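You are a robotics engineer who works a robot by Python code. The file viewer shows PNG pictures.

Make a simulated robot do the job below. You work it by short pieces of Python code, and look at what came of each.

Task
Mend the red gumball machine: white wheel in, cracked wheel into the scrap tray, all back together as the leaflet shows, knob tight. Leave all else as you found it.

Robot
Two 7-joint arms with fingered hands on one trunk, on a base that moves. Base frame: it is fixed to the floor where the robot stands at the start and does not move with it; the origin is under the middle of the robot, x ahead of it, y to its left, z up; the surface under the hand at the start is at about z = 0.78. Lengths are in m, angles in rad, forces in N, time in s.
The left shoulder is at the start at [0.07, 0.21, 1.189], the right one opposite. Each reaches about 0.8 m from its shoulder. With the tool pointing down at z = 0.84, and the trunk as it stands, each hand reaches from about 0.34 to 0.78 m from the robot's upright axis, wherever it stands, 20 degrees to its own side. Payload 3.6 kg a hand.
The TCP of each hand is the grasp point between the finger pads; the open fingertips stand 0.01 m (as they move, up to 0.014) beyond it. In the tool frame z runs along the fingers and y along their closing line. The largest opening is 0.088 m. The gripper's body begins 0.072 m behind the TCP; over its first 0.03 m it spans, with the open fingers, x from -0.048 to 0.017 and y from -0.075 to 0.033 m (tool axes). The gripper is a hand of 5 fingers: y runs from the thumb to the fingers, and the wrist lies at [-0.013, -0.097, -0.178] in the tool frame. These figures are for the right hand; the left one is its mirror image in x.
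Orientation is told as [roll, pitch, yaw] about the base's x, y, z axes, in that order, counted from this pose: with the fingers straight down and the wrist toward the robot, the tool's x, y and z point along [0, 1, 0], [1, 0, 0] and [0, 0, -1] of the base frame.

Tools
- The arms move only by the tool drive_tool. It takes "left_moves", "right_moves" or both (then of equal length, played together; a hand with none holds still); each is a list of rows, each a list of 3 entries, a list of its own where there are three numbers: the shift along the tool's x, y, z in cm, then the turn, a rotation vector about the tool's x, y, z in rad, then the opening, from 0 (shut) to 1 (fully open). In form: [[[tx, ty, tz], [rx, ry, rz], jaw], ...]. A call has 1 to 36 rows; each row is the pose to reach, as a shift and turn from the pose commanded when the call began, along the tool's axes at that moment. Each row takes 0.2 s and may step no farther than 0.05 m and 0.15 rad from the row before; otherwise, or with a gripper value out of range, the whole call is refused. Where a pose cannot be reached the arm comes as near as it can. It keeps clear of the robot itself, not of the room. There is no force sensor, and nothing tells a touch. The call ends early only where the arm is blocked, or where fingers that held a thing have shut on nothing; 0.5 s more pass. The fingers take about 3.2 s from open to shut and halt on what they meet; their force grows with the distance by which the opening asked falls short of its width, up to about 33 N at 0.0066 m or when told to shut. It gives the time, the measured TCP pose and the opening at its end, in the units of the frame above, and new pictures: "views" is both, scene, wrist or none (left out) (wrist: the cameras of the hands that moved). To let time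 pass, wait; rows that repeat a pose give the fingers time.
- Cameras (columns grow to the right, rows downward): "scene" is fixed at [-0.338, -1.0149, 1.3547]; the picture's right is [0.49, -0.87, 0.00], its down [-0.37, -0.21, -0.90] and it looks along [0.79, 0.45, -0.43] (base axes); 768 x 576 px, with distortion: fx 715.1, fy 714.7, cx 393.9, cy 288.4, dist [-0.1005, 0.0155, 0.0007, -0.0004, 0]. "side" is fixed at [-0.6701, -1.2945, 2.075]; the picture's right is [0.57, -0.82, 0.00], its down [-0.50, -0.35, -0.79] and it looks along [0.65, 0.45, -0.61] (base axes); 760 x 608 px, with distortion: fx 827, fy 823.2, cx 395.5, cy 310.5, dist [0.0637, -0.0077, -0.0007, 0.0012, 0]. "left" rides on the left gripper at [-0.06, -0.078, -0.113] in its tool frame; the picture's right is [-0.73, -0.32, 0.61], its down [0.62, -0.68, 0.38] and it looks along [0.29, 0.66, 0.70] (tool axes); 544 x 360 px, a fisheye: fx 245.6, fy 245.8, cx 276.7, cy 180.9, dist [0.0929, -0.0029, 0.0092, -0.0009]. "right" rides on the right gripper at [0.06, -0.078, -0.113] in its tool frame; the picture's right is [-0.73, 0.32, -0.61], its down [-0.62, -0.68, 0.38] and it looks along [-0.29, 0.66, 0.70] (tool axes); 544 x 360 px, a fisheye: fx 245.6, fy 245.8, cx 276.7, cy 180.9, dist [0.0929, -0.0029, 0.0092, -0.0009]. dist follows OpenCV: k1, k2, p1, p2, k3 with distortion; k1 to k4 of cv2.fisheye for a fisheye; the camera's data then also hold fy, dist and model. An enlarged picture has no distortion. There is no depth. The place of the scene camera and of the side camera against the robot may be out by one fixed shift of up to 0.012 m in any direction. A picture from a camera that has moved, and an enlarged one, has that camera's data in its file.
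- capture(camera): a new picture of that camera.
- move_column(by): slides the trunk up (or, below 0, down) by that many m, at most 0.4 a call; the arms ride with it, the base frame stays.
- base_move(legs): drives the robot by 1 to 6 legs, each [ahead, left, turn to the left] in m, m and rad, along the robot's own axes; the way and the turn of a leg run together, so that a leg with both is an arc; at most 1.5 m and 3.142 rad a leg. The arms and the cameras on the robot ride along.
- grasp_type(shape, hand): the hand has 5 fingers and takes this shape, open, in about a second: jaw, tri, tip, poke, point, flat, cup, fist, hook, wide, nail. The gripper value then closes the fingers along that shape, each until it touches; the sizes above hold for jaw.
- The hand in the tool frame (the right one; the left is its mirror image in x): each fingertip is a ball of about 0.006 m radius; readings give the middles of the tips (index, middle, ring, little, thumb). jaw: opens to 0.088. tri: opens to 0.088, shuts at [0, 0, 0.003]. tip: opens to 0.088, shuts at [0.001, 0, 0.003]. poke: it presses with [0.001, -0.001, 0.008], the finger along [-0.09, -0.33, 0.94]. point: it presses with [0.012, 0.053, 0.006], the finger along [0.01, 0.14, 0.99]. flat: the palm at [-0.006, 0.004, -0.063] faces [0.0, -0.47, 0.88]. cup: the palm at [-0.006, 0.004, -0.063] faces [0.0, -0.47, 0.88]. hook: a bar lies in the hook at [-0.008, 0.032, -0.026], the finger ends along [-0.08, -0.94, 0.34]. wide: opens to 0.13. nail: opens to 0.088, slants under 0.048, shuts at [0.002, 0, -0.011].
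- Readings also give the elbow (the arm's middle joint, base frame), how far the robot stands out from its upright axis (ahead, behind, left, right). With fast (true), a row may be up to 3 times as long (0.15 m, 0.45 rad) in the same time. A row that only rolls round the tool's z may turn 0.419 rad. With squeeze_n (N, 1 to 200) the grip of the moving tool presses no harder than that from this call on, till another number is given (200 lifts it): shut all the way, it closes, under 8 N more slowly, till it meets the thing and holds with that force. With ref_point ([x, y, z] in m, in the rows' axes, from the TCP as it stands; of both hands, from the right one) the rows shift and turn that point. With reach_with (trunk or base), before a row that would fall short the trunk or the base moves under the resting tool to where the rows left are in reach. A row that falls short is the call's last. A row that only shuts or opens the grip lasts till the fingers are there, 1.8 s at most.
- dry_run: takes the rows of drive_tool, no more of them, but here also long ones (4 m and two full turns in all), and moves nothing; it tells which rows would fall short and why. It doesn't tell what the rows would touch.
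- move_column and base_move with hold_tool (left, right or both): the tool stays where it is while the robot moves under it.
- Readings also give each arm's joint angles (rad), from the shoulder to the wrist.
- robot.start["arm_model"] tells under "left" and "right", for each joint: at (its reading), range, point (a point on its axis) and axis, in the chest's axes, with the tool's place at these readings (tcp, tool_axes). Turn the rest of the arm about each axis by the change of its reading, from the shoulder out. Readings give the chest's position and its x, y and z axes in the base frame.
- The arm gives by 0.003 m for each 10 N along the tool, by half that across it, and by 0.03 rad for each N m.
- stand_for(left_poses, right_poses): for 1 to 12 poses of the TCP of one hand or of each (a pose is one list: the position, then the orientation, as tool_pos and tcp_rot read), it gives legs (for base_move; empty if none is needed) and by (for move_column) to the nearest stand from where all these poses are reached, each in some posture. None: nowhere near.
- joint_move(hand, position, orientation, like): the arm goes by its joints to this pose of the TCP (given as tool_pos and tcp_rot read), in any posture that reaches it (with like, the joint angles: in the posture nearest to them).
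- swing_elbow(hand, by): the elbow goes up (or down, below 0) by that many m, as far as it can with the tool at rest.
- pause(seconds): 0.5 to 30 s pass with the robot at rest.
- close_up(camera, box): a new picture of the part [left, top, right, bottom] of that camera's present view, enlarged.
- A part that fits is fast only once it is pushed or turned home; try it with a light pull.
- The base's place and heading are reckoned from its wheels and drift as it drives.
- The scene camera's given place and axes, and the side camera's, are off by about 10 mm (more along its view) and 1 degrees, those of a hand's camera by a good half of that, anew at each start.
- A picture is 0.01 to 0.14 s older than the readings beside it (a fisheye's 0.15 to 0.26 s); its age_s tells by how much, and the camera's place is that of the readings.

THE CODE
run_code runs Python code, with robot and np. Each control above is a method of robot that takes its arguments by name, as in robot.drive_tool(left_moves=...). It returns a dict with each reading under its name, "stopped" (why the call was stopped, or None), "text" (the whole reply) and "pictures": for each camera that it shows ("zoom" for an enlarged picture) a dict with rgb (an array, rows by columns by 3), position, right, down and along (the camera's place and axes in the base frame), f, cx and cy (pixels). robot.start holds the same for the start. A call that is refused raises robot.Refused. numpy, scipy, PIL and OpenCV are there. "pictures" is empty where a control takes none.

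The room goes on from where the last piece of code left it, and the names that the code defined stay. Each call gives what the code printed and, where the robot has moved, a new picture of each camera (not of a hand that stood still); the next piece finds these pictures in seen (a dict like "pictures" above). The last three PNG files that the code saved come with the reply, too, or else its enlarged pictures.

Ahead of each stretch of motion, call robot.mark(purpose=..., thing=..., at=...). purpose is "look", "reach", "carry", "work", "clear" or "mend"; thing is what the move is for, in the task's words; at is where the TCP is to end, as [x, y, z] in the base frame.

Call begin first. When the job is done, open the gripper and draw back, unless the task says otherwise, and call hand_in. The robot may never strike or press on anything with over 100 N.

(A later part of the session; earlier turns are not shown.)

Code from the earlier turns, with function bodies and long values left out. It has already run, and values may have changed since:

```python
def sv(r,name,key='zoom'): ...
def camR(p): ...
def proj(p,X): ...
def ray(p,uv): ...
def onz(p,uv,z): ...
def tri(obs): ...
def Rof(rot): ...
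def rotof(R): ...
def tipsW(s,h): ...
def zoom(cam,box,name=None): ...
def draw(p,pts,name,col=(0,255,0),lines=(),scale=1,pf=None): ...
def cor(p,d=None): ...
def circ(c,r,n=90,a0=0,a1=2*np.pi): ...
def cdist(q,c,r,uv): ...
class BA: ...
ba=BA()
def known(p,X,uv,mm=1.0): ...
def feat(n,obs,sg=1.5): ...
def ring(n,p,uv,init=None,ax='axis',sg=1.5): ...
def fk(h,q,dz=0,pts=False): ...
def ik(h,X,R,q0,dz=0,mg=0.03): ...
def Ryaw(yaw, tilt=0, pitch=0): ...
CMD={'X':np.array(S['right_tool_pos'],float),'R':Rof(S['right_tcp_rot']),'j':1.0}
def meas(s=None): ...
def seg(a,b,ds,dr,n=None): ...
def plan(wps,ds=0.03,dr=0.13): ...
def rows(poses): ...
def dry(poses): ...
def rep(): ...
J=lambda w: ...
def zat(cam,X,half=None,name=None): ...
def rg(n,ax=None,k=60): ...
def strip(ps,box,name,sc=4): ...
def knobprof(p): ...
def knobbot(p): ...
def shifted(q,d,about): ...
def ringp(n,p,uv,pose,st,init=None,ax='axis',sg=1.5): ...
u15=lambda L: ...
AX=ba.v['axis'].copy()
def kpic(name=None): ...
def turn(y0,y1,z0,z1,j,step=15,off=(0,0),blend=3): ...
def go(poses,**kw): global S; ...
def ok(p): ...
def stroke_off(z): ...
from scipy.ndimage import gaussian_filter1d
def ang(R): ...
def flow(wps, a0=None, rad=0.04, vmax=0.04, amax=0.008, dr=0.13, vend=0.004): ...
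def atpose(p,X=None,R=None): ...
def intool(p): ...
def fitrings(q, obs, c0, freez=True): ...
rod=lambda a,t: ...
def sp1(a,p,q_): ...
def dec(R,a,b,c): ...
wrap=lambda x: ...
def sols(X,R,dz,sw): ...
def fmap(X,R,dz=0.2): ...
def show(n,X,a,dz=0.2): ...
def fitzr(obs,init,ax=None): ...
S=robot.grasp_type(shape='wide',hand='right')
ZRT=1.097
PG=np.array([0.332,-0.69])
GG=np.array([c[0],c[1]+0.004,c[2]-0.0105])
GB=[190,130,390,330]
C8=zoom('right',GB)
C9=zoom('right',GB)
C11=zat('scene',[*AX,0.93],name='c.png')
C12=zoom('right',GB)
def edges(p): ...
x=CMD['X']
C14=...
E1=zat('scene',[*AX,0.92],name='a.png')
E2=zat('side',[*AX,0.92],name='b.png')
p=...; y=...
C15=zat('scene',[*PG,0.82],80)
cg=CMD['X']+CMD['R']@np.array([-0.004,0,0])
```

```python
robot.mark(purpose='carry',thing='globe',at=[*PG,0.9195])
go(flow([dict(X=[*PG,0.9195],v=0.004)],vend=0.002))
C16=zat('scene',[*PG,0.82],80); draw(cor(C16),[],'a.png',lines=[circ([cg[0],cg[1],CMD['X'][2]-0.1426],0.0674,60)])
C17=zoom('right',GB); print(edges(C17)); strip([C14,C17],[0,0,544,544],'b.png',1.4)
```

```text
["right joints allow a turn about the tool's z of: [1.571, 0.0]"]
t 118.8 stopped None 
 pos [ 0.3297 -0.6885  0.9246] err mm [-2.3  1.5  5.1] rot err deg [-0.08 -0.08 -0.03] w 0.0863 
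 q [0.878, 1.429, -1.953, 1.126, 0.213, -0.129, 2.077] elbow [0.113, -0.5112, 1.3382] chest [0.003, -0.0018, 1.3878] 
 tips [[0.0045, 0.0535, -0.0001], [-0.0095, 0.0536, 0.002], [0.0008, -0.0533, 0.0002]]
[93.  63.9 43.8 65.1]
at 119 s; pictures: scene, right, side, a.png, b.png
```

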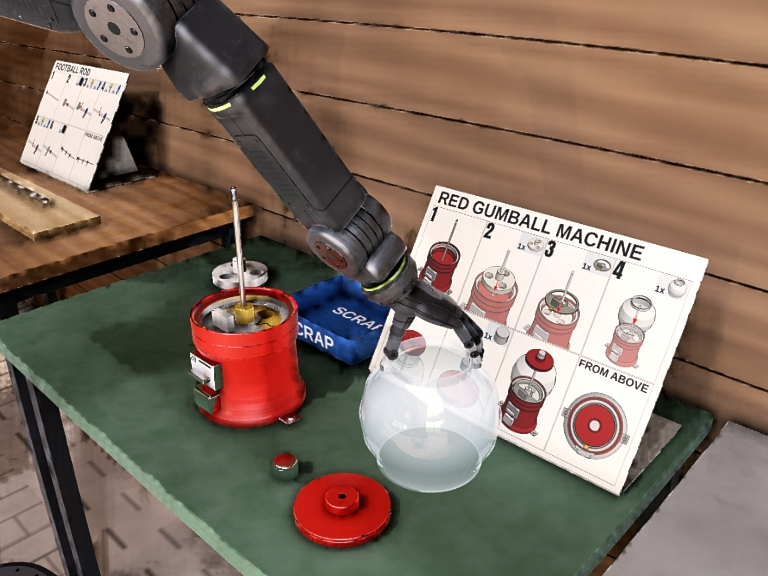

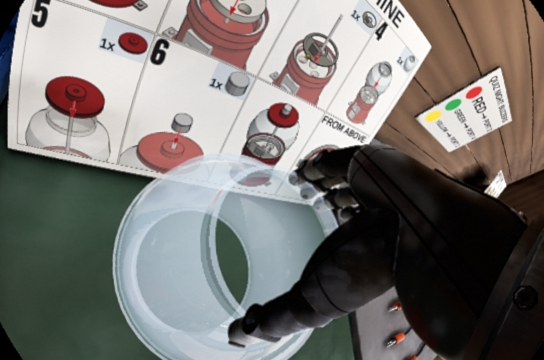

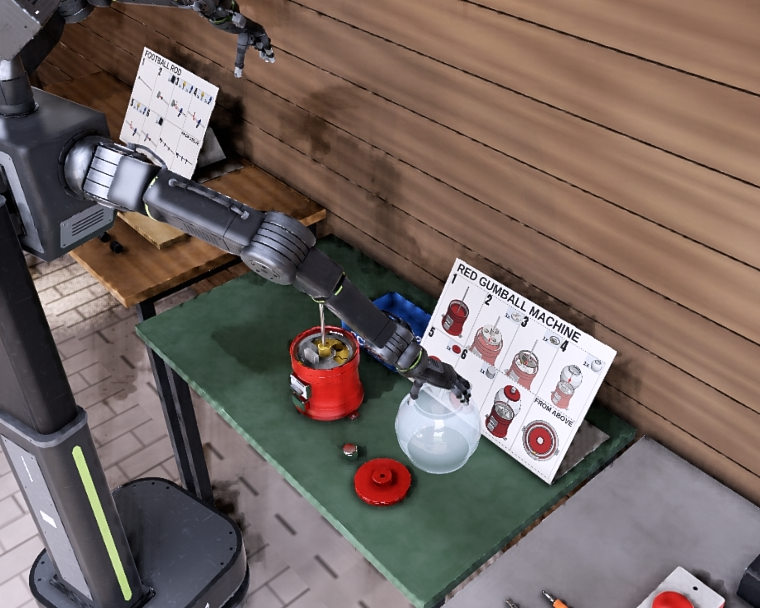

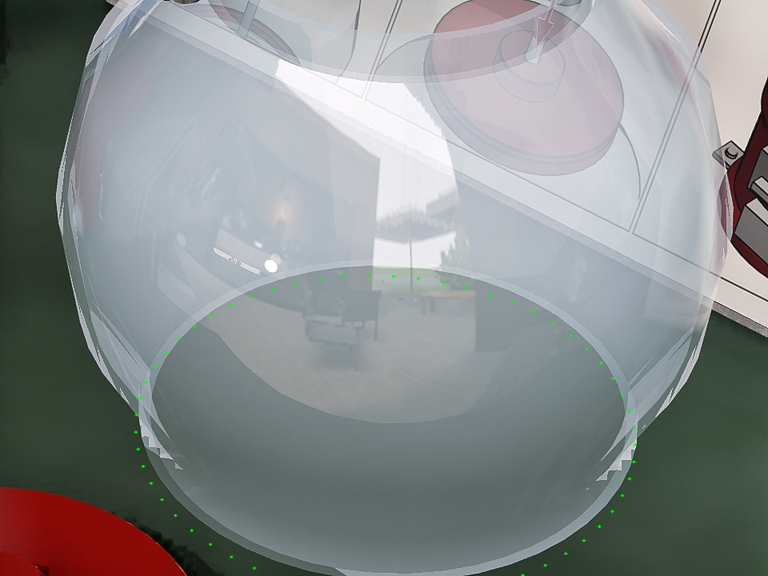

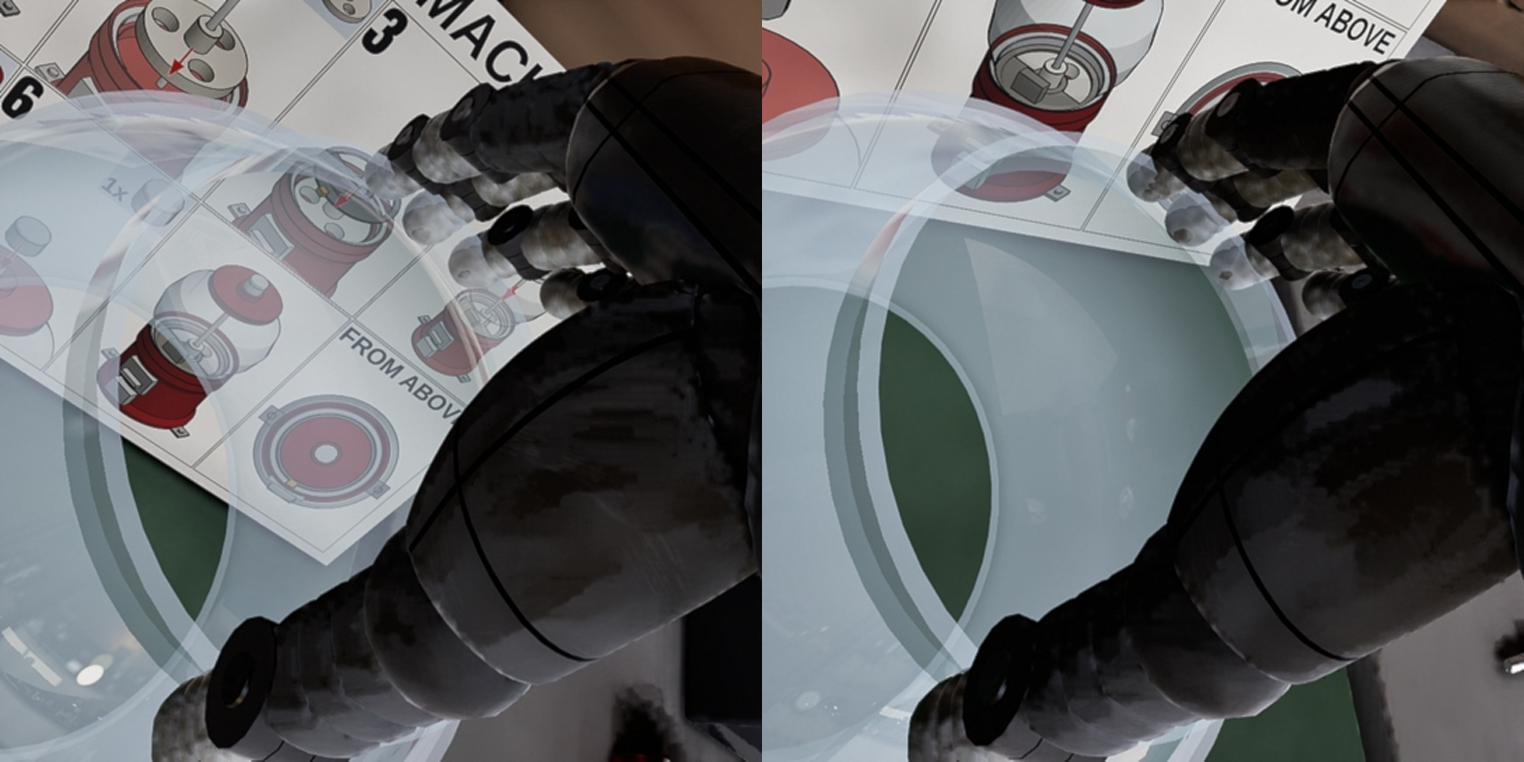

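```python
GLOBE_PUT=(CMD['X'].copy(),CMD['R'].copy()); SGP=S
robot.mark(purpose='clear',thing='globe',at=[*PG,0.98])
p=plan([dict(j=0.97,n=1)]); CMDj=CMD['j']; CMD['j']=0.97; p+=flow([dict(X=[PG[0]-0.002,PG[1]+0.002,0.96],r=0.01),dict(X=[PG[0]-0.015,PG[1]+0.015,0.99],a=(-38,5,0))],vend=0.01); CMD['j']=CMDj
if ok(p): go(p)
print('inner ring',fitzr([(E1,[(488,338),(478,318),(455,306),(470,362),(430,380),(380,386),(340,381)]),(E2,[(441,330),(432,310),(428,355),(400,370),(365,373)])],[0.905,0.022]))
print('outer ring inner edge',fitzr([(E1,[(280,269),(320,257),(460,247),(530,260),(590,290),(613,330),(170,350),(180,397)]),(E2,[(300,265),(350,247),(420,244),(480,268),(515,305),(515,365),(240,340),(260,290)])],[0.905,0.05]))
print('outer ring outer edge',fitzr([(E1,[(460,231),(540,245),(610,280),(648,325),(300,246),(160,315),(134,360)]),(E2,[(400,229),(470,243),(520,280),(543,325),(300,249),(235,295),(216,345)])],[0.905,0.058]))
print('ledge inner edge',fitzr([(E1,[(460,197),(560,218),(630,258),(654,305),(300,211),(180,262),(125,325)]),(E2,[(400,207),(480,226),(535,275),(548,315),(290,232),(225,285),(212,330)])],[0.915,0.06]))
for z in (0.924,0.927,0.930):
    print(z,np.array([onz(cor(E1),uv,z)[:2]-AX for uv in [(192,291),(229,274),(324,318),(286,338)]]).ravel(),np.array([onz(cor(E2),uv,z)[:2]-AX for uv in [(257,312),(279,301),(342,347),(318,361)]]).ravel())
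for z in (0.902,0.905,0.908):
    print(z,np.array([onz(cor(E1),uv,z)[:2]-AX for uv in [(292,424),(330,407),(201,374)]]).ravel(),np.array([onz(cor(E2),uv,z)[:2]-AX for uv in [(321,405),(344,393),(261,357)]]).ravel())
print('key',[onz(cor(E2),uv,0.914)[:2]-AX for uv in [(221,386),(233,379)]])
```

```text
["right joints allow a turn about the tool's z of: [0.0, 0.0]"]
t 122.4 stopped None 
 pos [ 0.3135 -0.6769  0.9897] err mm [-3.5 -1.9 -0.3] rot err deg [-0.31 -0.19 -0.04] w 0.1268 
 q [0.901, 1.677, -1.838, 1.36, 1.196, -0.045, 0.923] elbow [0.0601, -0.5178, 1.3878] chest [0.0034, -0.0039, 1.3884] 
 tips [[0.005, 0.0683, -0.0111], [-0.0094, 0.0688, -0.0097], [0.0, -0.0688, -0.0126]]
inner ring (array([ 0.9062,  0.0217,  0.    , -0.0004]), np.float64(1.2409360372595963))
outer ring inner edge (array([ 0.9062,  0.0509, -0.0006, -0.0005]), np.float64(4.226529215069619))
outer ring outer edge (array([ 0.9061,  0.0586, -0.0005, -0.0002]), np.float64(4.511293956744931))
ledge inner edge (array([ 0.9143,  0.0602,  0.    , -0.0003]), np.float64(3.7228278481347012))
0.924 [-0.0292  0.0325 -0.0183  0.0311 -0.0245 -0.0025 -0.0363 -0.0017] [-0.0312  0.0299 -0.0221  0.0272 -0.0289 -0.0073 -0.0395 -0.0049]
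0.927 [-0.0335  0.0282 -0.0227  0.0268 -0.0289 -0.0066 -0.0406 -0.0057] [-0.0337  0.0275 -0.0247  0.0248 -0.0315 -0.0096 -0.042  -0.0072]
0.93 [-0.0378  0.0238 -0.0271  0.0225 -0.0332 -0.0107 -0.0449 -0.0098] [-0.0362  0.0251 -0.0272  0.0224 -0.034  -0.0119 -0.0445 -0.0095]
0.902 [-0.0365 -0.001  -0.026  -0.0031 -0.0285  0.0332] [-0.0389 -0.0037 -0.0294 -0.0065 -0.031   0.0306]
0.905 [-0.0406 -0.0049 -0.0301 -0.007  -0.0326  0.0291] [-0.0414 -0.006  -0.0318 -0.0088 -0.0335  0.0282]
0.908 [-0.0447 -0.0088 -0.0343 -0.0109 -0.0368  0.025 ] [-0.0438 -0.0083 -0.0343 -0.0111 -0.0359  0.0258]
key [array([-0.0608,  0.023 ]), array([-0.0556,  0.0219])]
at 122 s; pictures: scene, right, side
```

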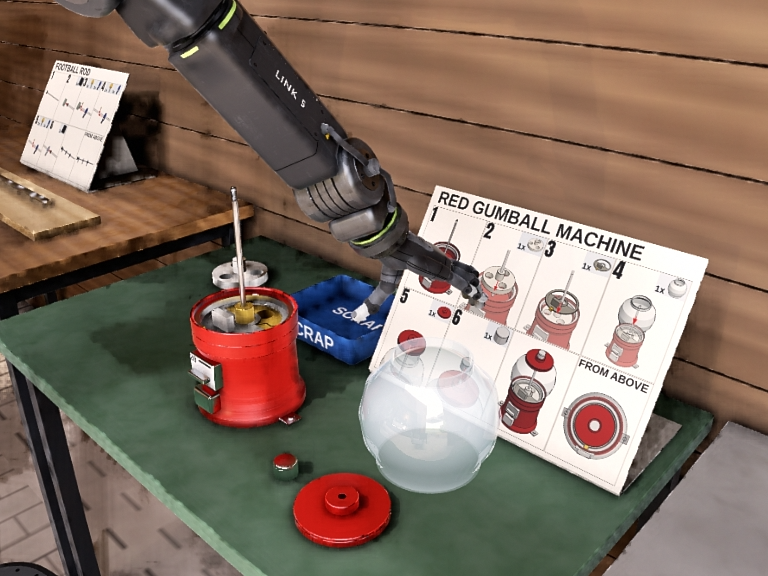

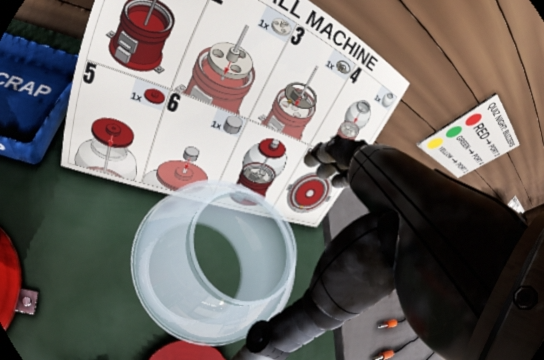

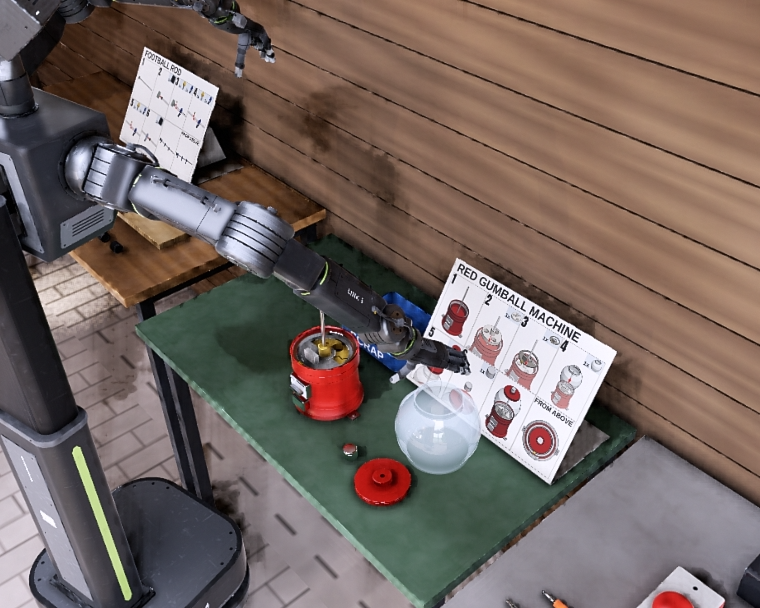

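```python
def boxpts(x,y,z,st=0.004):
    g=np.stack(np.meshgrid(*[np.linspace(a,b,max(2,int((b-a)/st)+1)) for a,b in (x,y,z)]),-1).reshape(-1,3); return np.c_[g,np.zeros(len(g))]
def caps(a,b,r0,r1=None,n=8):
    t=np.linspace(0,1,n)[:,None]; return np.c_[np.array(a)*(1-t)+np.array(b)*t,r0+( (r1 or r0)-r0)*t]
HM=dict(palm=boxpts((-0.048,0.02),(-0.06,0.04),(-0.109,-0.055)),ring=boxpts((-0.032,-0.014),(-0.012,0.036),(-0.06,-0.018)),little=boxpts((-0.047,-0.03),(-0.012,0.034),(-0.06,-0.027)),
        fing=boxpts((-0.017,0.018),(0.022,0.052),(-0.06,-0.015)),wrist=caps((-0.013,-0.05,-0.115),(-0.013,-0.097,-0.178),0.042,0.055),cam=caps((0.06,-0.078,-0.113),(0.03,-0.07,-0.13),0.024,0.015))
def clear(X,R,objs=None):
    out={}
    for n,P in HM.items():
        W=X+P[:,:3]@R.T
        for on,(c,r,zt) in (objs or dict(rod=(AX,0.004,ZRT),base=(AX,0.078,0.923),globe=(PG,0.089,0.935))).items():
            dr_=np.hypot(W[:,0]-c[0],W[:,1]-c[1])-r; dz=W[:,2]-zt
            d=(np.where((dr_<0)&(dz<0),np.maximum(dr_,dz),np.hypot(np.maximum(dr_,0),np.maximum(dz,0)))-P[:,3]).min()
            if on not in out or d<out[on][0]: out[on]=(round(float(d),4),n)
    return out
def pclear(p,objs=None):
    o={}
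    for i,(X,R,j) in enumerate(p):
        for k,v in clear(X,R,objs).items():
            if k not in o or v[0]<o[k][0]: o[k]=(*v,i)
    return o
FIN=AX+np.array([-0.034,0.0083]); PC=np.array([0.44,-0.205])
for t in (-30,-35,-40,-45,-50):
    print(t,clear(np.array([*FIN,0.92]),Ryaw(76,t)))
    for z in (0.92,1.03,1.14): show('fin',[*FIN,z],(76,t,0))
    show('put',[*(PC+FIN-AX),0.797],(76,t,0))
for t in (25,30,35,40): print(t,clear(np.array([*AX,0.92]),Ryaw(-14,t)))
```

```text
-30 {'rod': (0.0038, 'little'), 'base': (0.001, 'fing'), 'globe': (0.1562, 'palm')}
fin      0.92 (76, -30, 0)  ............##################++###......
fin      1.03 (76, -30, 0)  ..............#################++########
fin      1.14 (76, -30, 0)  ................###############+++#######
put      0.80 (76, -30, 0)  ######################-###########.......
-35 {'rod': (0.008, 'little'), 'base': (-0.001, 'fing'), 'globe': (0.1589, 'palm')}
fin      0.92 (76, -35, 0)  ...........##################++#####.....
fin      1.03 (76, -35, 0)  .............#################++#########
fin      1.14 (76, -35, 0)  ...............###############+++########
put      0.80 (76, -35, 0)  ####################-#############.......
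-40 {'rod': (0.0124, 'little'), 'base': (-0.0031, 'fing'), 'globe': (0.1616, 'palm')}
fin      0.92 (76, -40, 0)  ...........#################+++######....
fin      1.03 (76, -40, 0)  .............################++##########
fin      1.14 (76, -40, 0)  ..............###############+++#########
put      0.80 (76, -40, 0)  ##################################.......
-45 {'rod': (0.0169, 'little'), 'base': (-0.0051, 'fing'), 'globe': (0.1642, 'palm')}
fin      0.92 (76, -45, 0)  ..........################++++########...
fin      1.03 (76, -45, 0)  ............################++###########
fin      1.14 (76, -45, 0)  ..............###############++##########
put      0.80 (76, -45, 0)  #################+#################......
-50 {'rod': (0.0215, 'little'), 'base': (-0.0071, 'fing'), 'globe': (0.1668, 'palm')}
fin      0.92 (76, -50, 0)  ..........##############++++++#########..
fin      1.03 (76, -50, 0)  ............###############+++###########
fin      1.14 (76, -50, 0)  .............###############++###########
put      0.80 (76, -50, 0)  ##############+#+##################......
25 {'rod': (0.0011, 'palm'), 'base': (-0.0002, 'ring'), 'globe': (0.1171, 'palm')}
30 {'rod': (0.0062, 'palm'), 'base': (-0.0034, 'ring'), 'globe': (0.1085, 'palm')}
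35 {'rod': (0.0112, 'palm'), 'base': (-0.0078, 'little'), 'globe': (0.0993, 'palm')}
40 {'rod': (0.016, 'palm'), 'base': (-0.0125, 'little'), 'globe': (0.0909, 'palm')}
at 122 s; pictures: none, as the robot has not moved
```

```python
UF=np.array([-0.9703,0.2419]); AF=(76,-35,0)
GF=np.array([*(FIN+UF*0.0015),0.921])
robot.mark(purpose='reach',thing='cover plate',at=GF.tolist())
pre=GF+[UF[0]*0.010,UF[1]*0.010,0.028]
p=flow([dict(X=[0.25,-0.55,1.01],a=(30,-15,0),j=0.8,r=0.08),dict(X=GF+[UF[0]*0.045,UF[1]*0.045-0.01,0.075],a=AF,j=0.62,r=0.04),dict(X=pre,v=0.015)])
print(len(p),pclear(p))
lift=[(GF+[0,0,z],Ryaw(*AF),0) for z in (0,0.1,0.22)]+[(GF+[0.06,0.08,0.22],Ryaw(*AF),0),(GF+[0.111,0.2,0.15],Ryaw(*AF),0),(GF+[0.111,0.2,-0.12],Ryaw(*AF),0)]
print(ok(p+lift))
```

```text
24 {'rod': (0.0195, 'little', 23), 'base': (0.028, 'fing', 23), 'globe': (0.0691, 'fing', 0)}
True
at 122 s; pictures: scene, side
```

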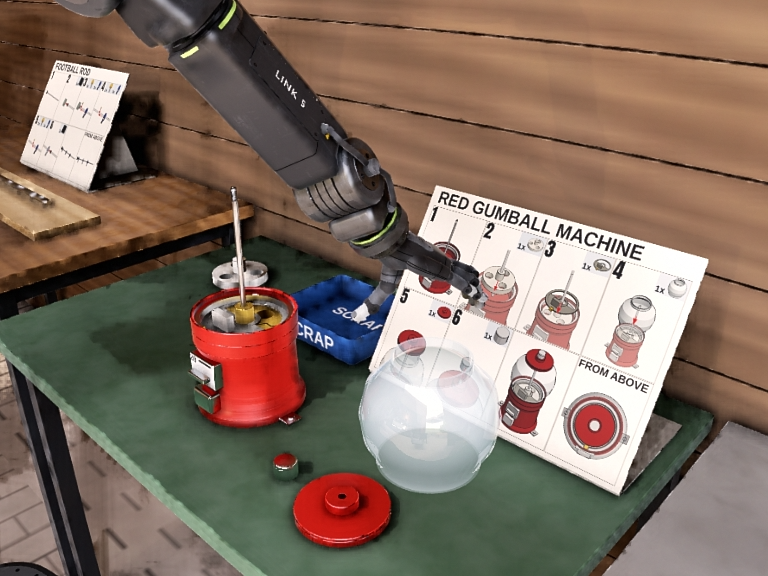

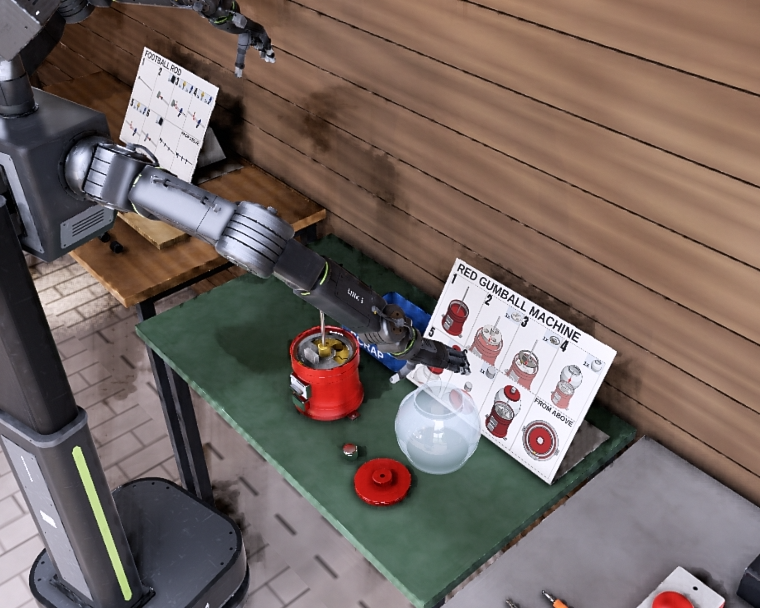

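```python
robot.mark(purpose='reach',thing='cover plate',at=GF.tolist())
S=robot.grasp_type(shape='tri',hand='right'); CMD['j']=1.0
go(p)
def finbox(c=None,yaw=-14,z0=0.906,h=0.022,L=0.036,T=0.011,r=0.035):
    c=AX if c is None else c; u=np.array([np.cos(np.radians(yaw)),np.sin(np.radians(yaw)),0]); v=np.array([-u[1],u[0],0]); o=np.array([c[0],c[1],z0])-u*r
    return np.array([o+u*a*T/2+v*b*L/2+[0,0,k*h] for k in(1,0) for a,b in((-1,1),(1,1),(1,-1),(-1,-1))])
F1=zat('right',[*FIN,0.915],75); SF1=S; draw(atpose(F1),finbox(),'a.png',lines=[rg('hubtop',k=24),rg('rim',k=90)],scale=1.5)
F2=zat('scene',[*FIN,0.94],name='b.png'); F3=zat('side',[*FIN,0.94],name='c.png')
```

```text
["right joints allow a turn about the tool's z of: [1.396, -0.175]"]
t 129.3 stopped None 
 pos [ 0.2823 -0.395   0.9454] err mm [-1.4 -0.8 -3.6] rot err deg [-0.34 -0.16 -0.03] w 0.0546 
 q [1.004, 1.625, -2.222, 1.899, 0.942, 0.398, -0.899] elbow [0.0639, -0.5153, 1.3725] chest [0.0021, -0.0021, 1.3894] 
 tips [[0.0078, 0.0333, 0.003], [-0.0084, 0.0341, 0.0034], [-0.0002, -0.0344, 0.0028]]
at 129 s; pictures: scene, right, side, a.png, b.png, c.png
```

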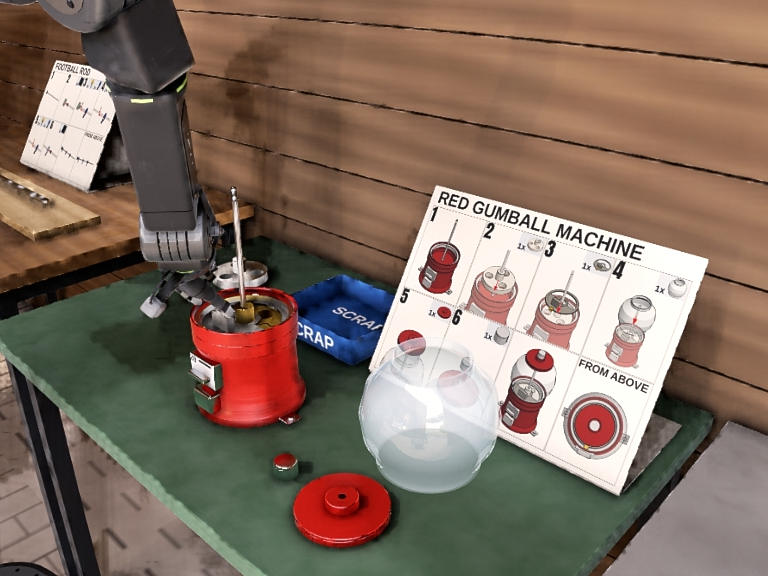

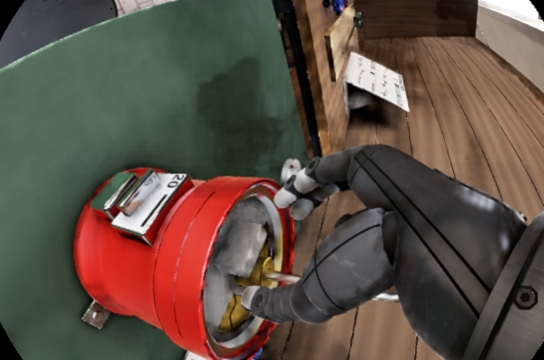

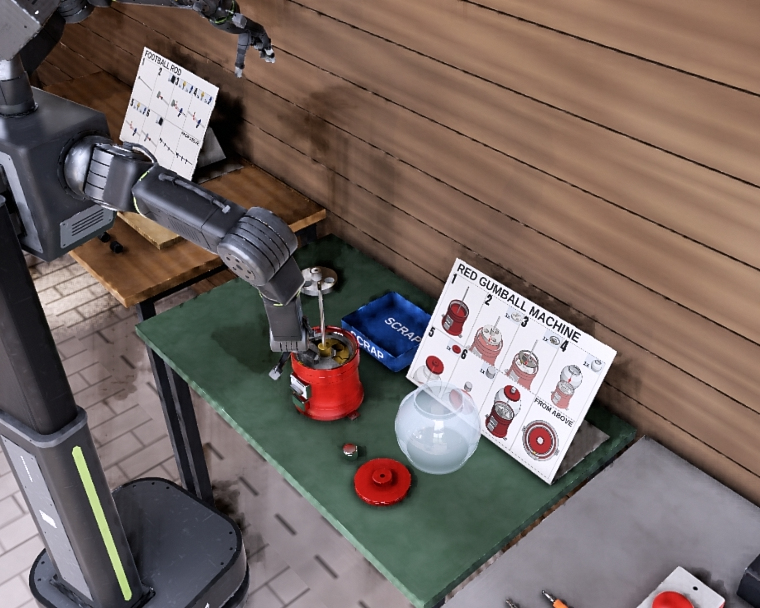

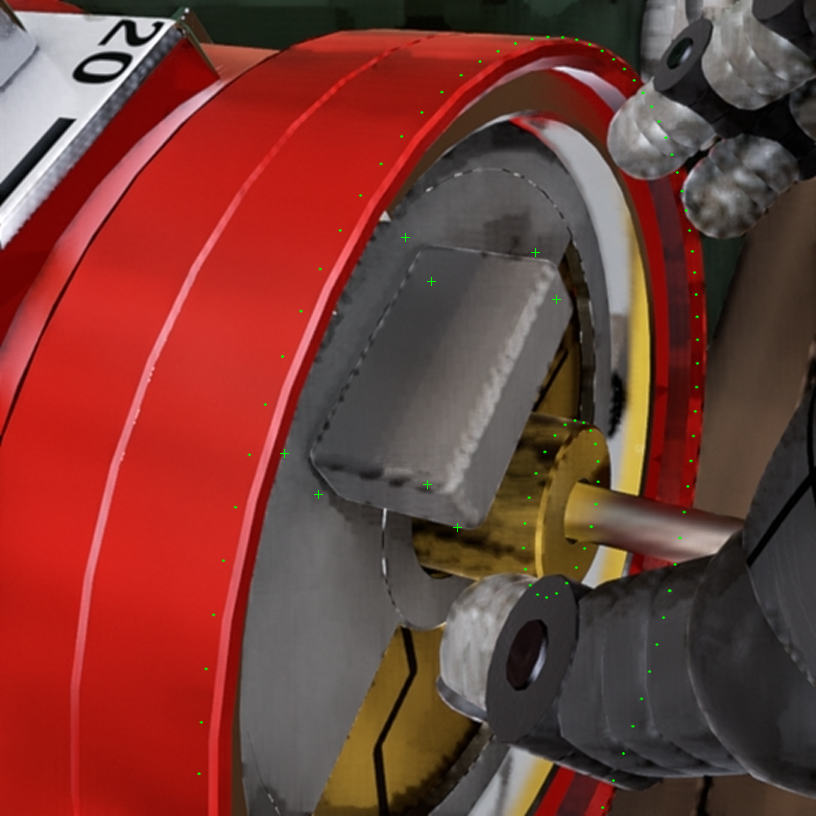

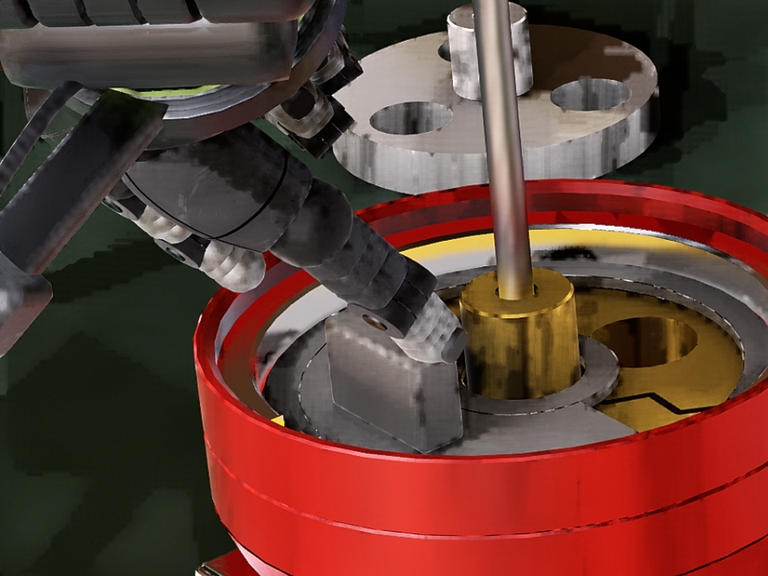

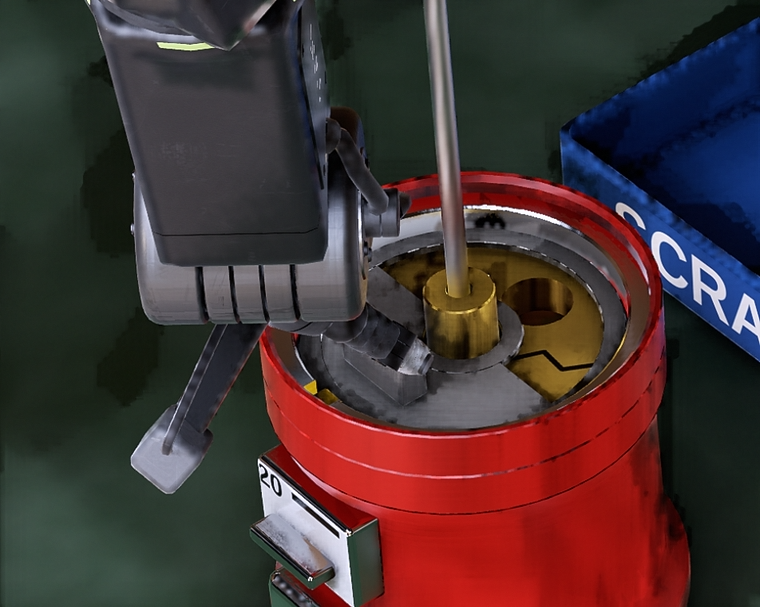

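```python
ZRIM=ba.v['rim'][0]; RRIM=ba.v['rim'][1]; ZH=ba.v['hubtop'][0]; print(ZRIM,RRIM,ZH)
obs=[(0,RRIM,u15([(208,770),(220,610),(262,440),(320,295),(380,188),(460,90),(545,41),(600,52),(705,300),(703,420),(690,500),(615,805)])),(ZH-ZRIM,0.013,u15([(590,426),(555,455),(538,520),(541,570),(609,460),(598,555)]))]
c,e=fitrings(atpose(F1),obs,[*AX,ZRIM]); print(c,e); dF=c-[*AX,ZRIM]; print(dF)
draw(atpose(F1),finbox()+dF,'a.png',lines=[rg('hubtop',k=24)+dF,rg('rim',k=90)+dF],scale=1.5)
draw(cor(F2),np.r_[finbox(),CMD['X']-dF+np.array(S['right_fingertips'])@CMD['R'].T],'b.png')
```

```text
0.9228770045437515 0.07298236760577216 0.9271765912341389
[ 0.3279 -0.4064  0.9253] [-0.4  3.2  2.4  0.3 -1.1 -1.2 -0.1 -2.9  0.5  0.  -3.1 -0.8  1.5  1.2 -1.3 -4.8  1.7  2.2  1.2]
[-0.001  -0.0011  0.0024]
at 129 s; pictures: a.png, b.png
```

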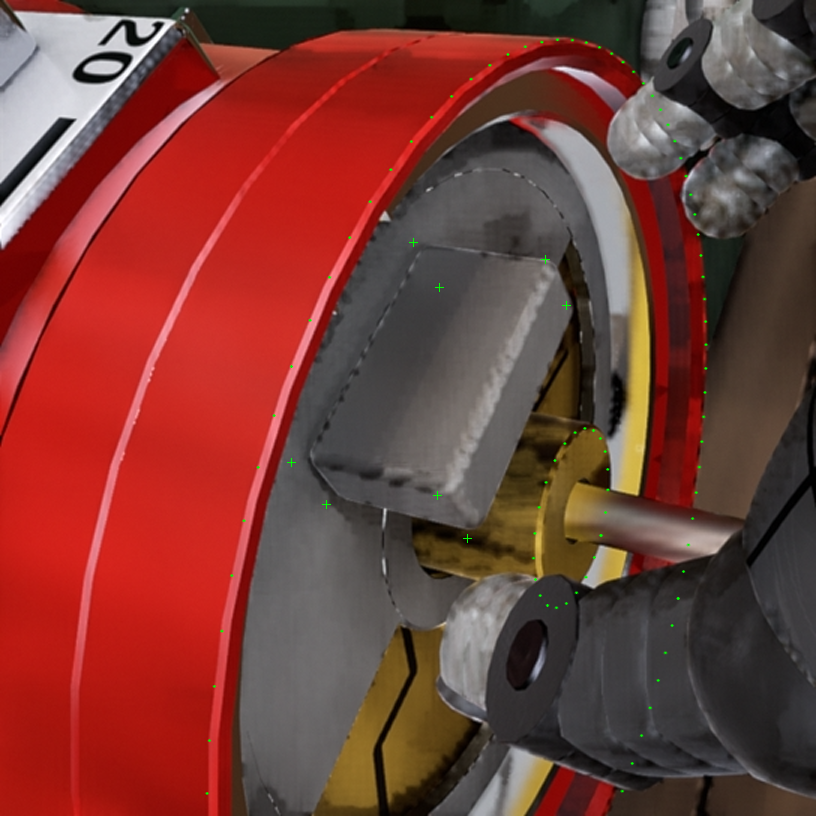

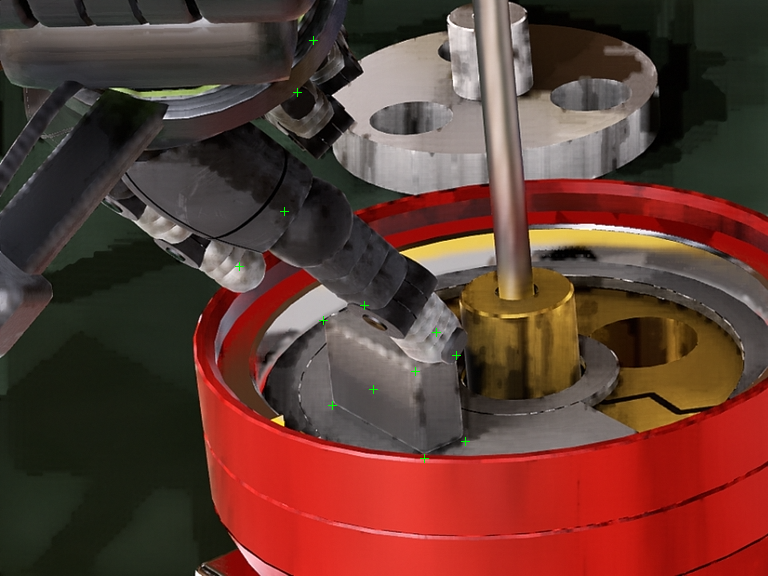

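```python
GF2=GF+dF-np.r_[UF,0]*0.001
robot.mark(purpose='reach',thing='cover plate',at=GF2.tolist())
p=flow([dict(X=GF2+[0,0,0.013],j=0.54,v=0.008,r=0.006),dict(X=GF2,v=0.005)],vend=0.003)
if ok(p):
    go(p)
    FB=[190,170,340,320]
    F4=zoom('right',FB); draw(atpose(F4),finbox(r=0.034,T=0.01,L=0.034)+dF,'a.png',lines=[rg('hubtop',k=24)+dF,rg('rim',k=90)+dF],scale=1.5)
    F5=zat('scene',[*FIN,0.94],name='b.png'); F6=zat('side',[*FIN,0.94],name='c.png')
```

```text
["right joints allow a turn about the tool's z of: [3.665, -0.175]"]
t 130.8 stopped None 
 pos [ 0.2919 -0.3988  0.9225] err mm [-1.5 -0.9 -0.9] rot err deg [-0.49 -0.06  0.03] w 0.0471 
 q [0.967, 1.52, -2.236, 1.796, 1.03, 0.464, -0.941] elbow [0.0906, -0.5156, 1.3511] chest [0.0021, -0.0021, 1.3894] 
 tips [[0.006, 0.0289, 0.0032], [-0.0082, 0.0289, 0.0032], [0.0003, -0.0312, 0.0033]]
at 131 s; pictures: scene, right, side, a.png, b.png, c.png
```

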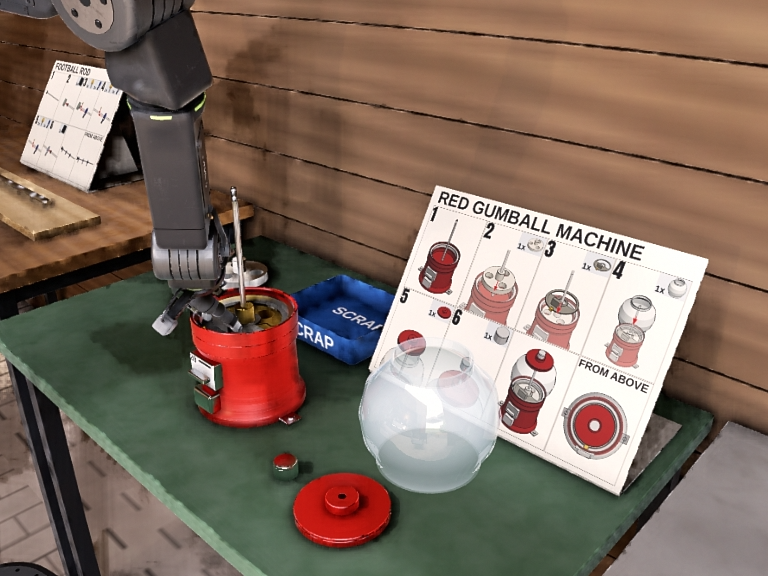

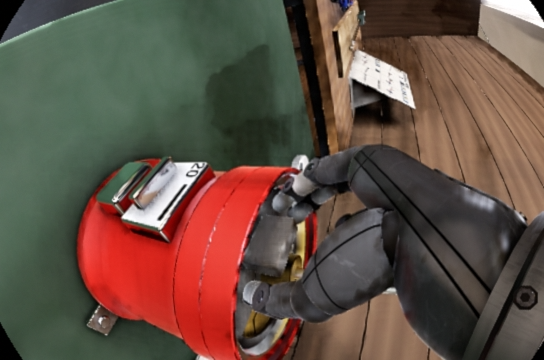

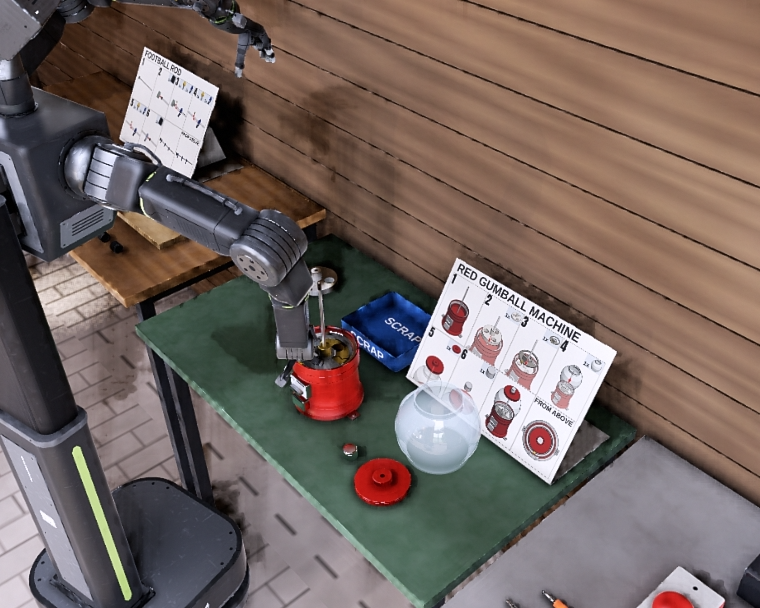

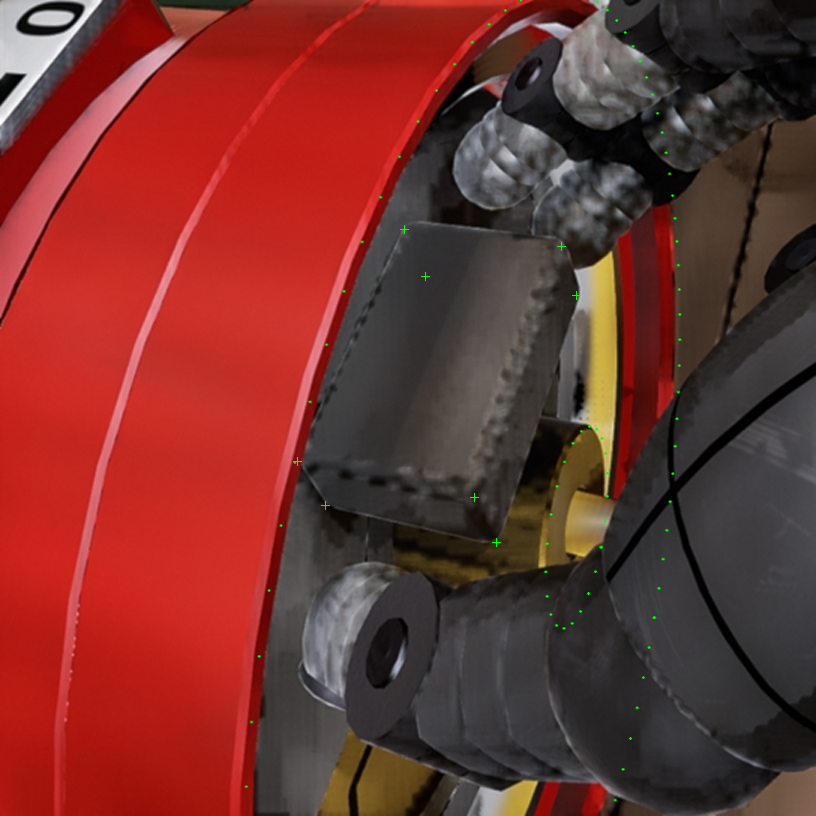

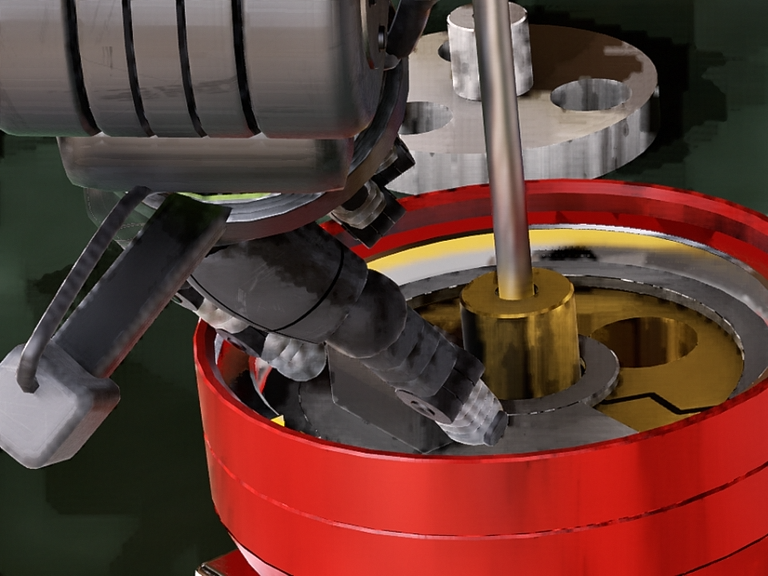

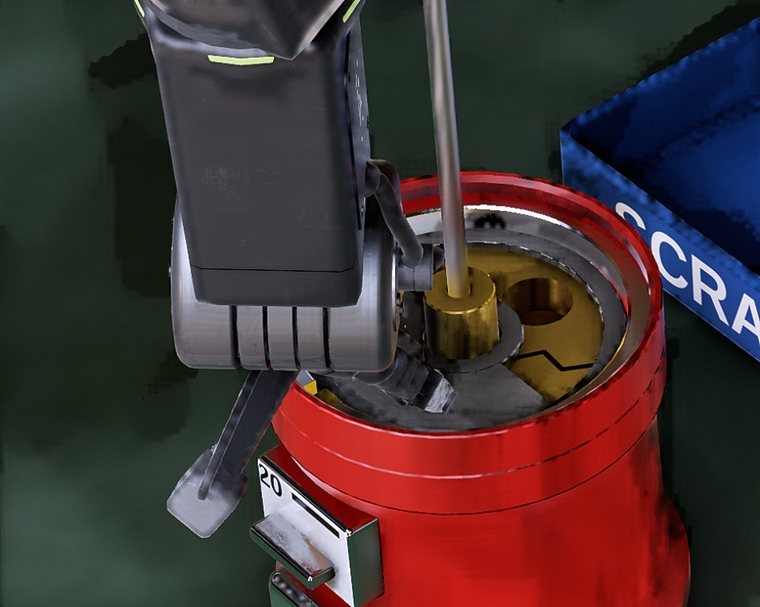

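```python
go(plan([dict(j=0,n=1)]),squeeze_n=12)
F7=zoom('right',FB); COVER_CMD=(CMD['X'].copy(),CMD['R'].copy()); SF7=S
F8=zat('scene',[*FIN,0.94],name='b.png')
t=np.array(S['right_fingertips'])
if t[0,1]>0.014 and t[1,1]>0.014 and t[4,1]<-0.016:
    robot.mark(purpose='carry',thing='cover plate',at=[*(PC+FIN-AX),0.80])
    go(flow([dict(X=GF2+[0,0,0.035],v=0.006)]))
    F9=zoom('right',FB); strip([F7,F9],[0,0,544,544],'a.png',1.4)
    F10=zat('scene',[*AX,0.94],name='b.png'); F11=zat('side',[*FIN,0.94],name='c.png')
else: strip([F4,F7],[0,0,544,544],'a.png',1.4)
```

```text
["right joints allow a turn about the tool's z of: [3.665, -0.175]"]
t 132.5 stopped None 
 pos [ 0.2919 -0.3987  0.9224] err mm [-1.5 -0.8 -1. ] rot err deg [-0.24 -0.01  0.03] w 0.0306 
 q [0.967, 1.52, -2.236, 1.794, 1.03, 0.464, -0.941] elbow [0.0906, -0.5156, 1.3511] chest [0.0022, -0.0019, 1.3894] 
 tips [[0.0081, 0.0207, 0.0031], [-0.0063, 0.0221, 0.0025], [0.0008, -0.022, 0.0015]]
["right joints allow a turn about the tool's z of: [1.396, -0.175]"]
t 134.2 stopped None 
 pos [ 0.2948 -0.4006  0.955 ] err mm [ 1.4 -2.7 -3.4] rot err deg [-0.24 -0.01  0.03] w 0.0301 
 q [1.002, 1.644, -2.168, 1.902, 0.84, 0.365, -0.78] elbow [0.0623, -0.5177, 1.3736] chest [0.002, -0.0021, 1.3894] 
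 tips [[0.0081, 0.0207, 0.0031], [-0.0066, 0.0209, 0.0031], [0.0007, -0.0224, 0.0025]]
at 134 s; pictures: scene, right, side, a.png, b.png, c.png
```

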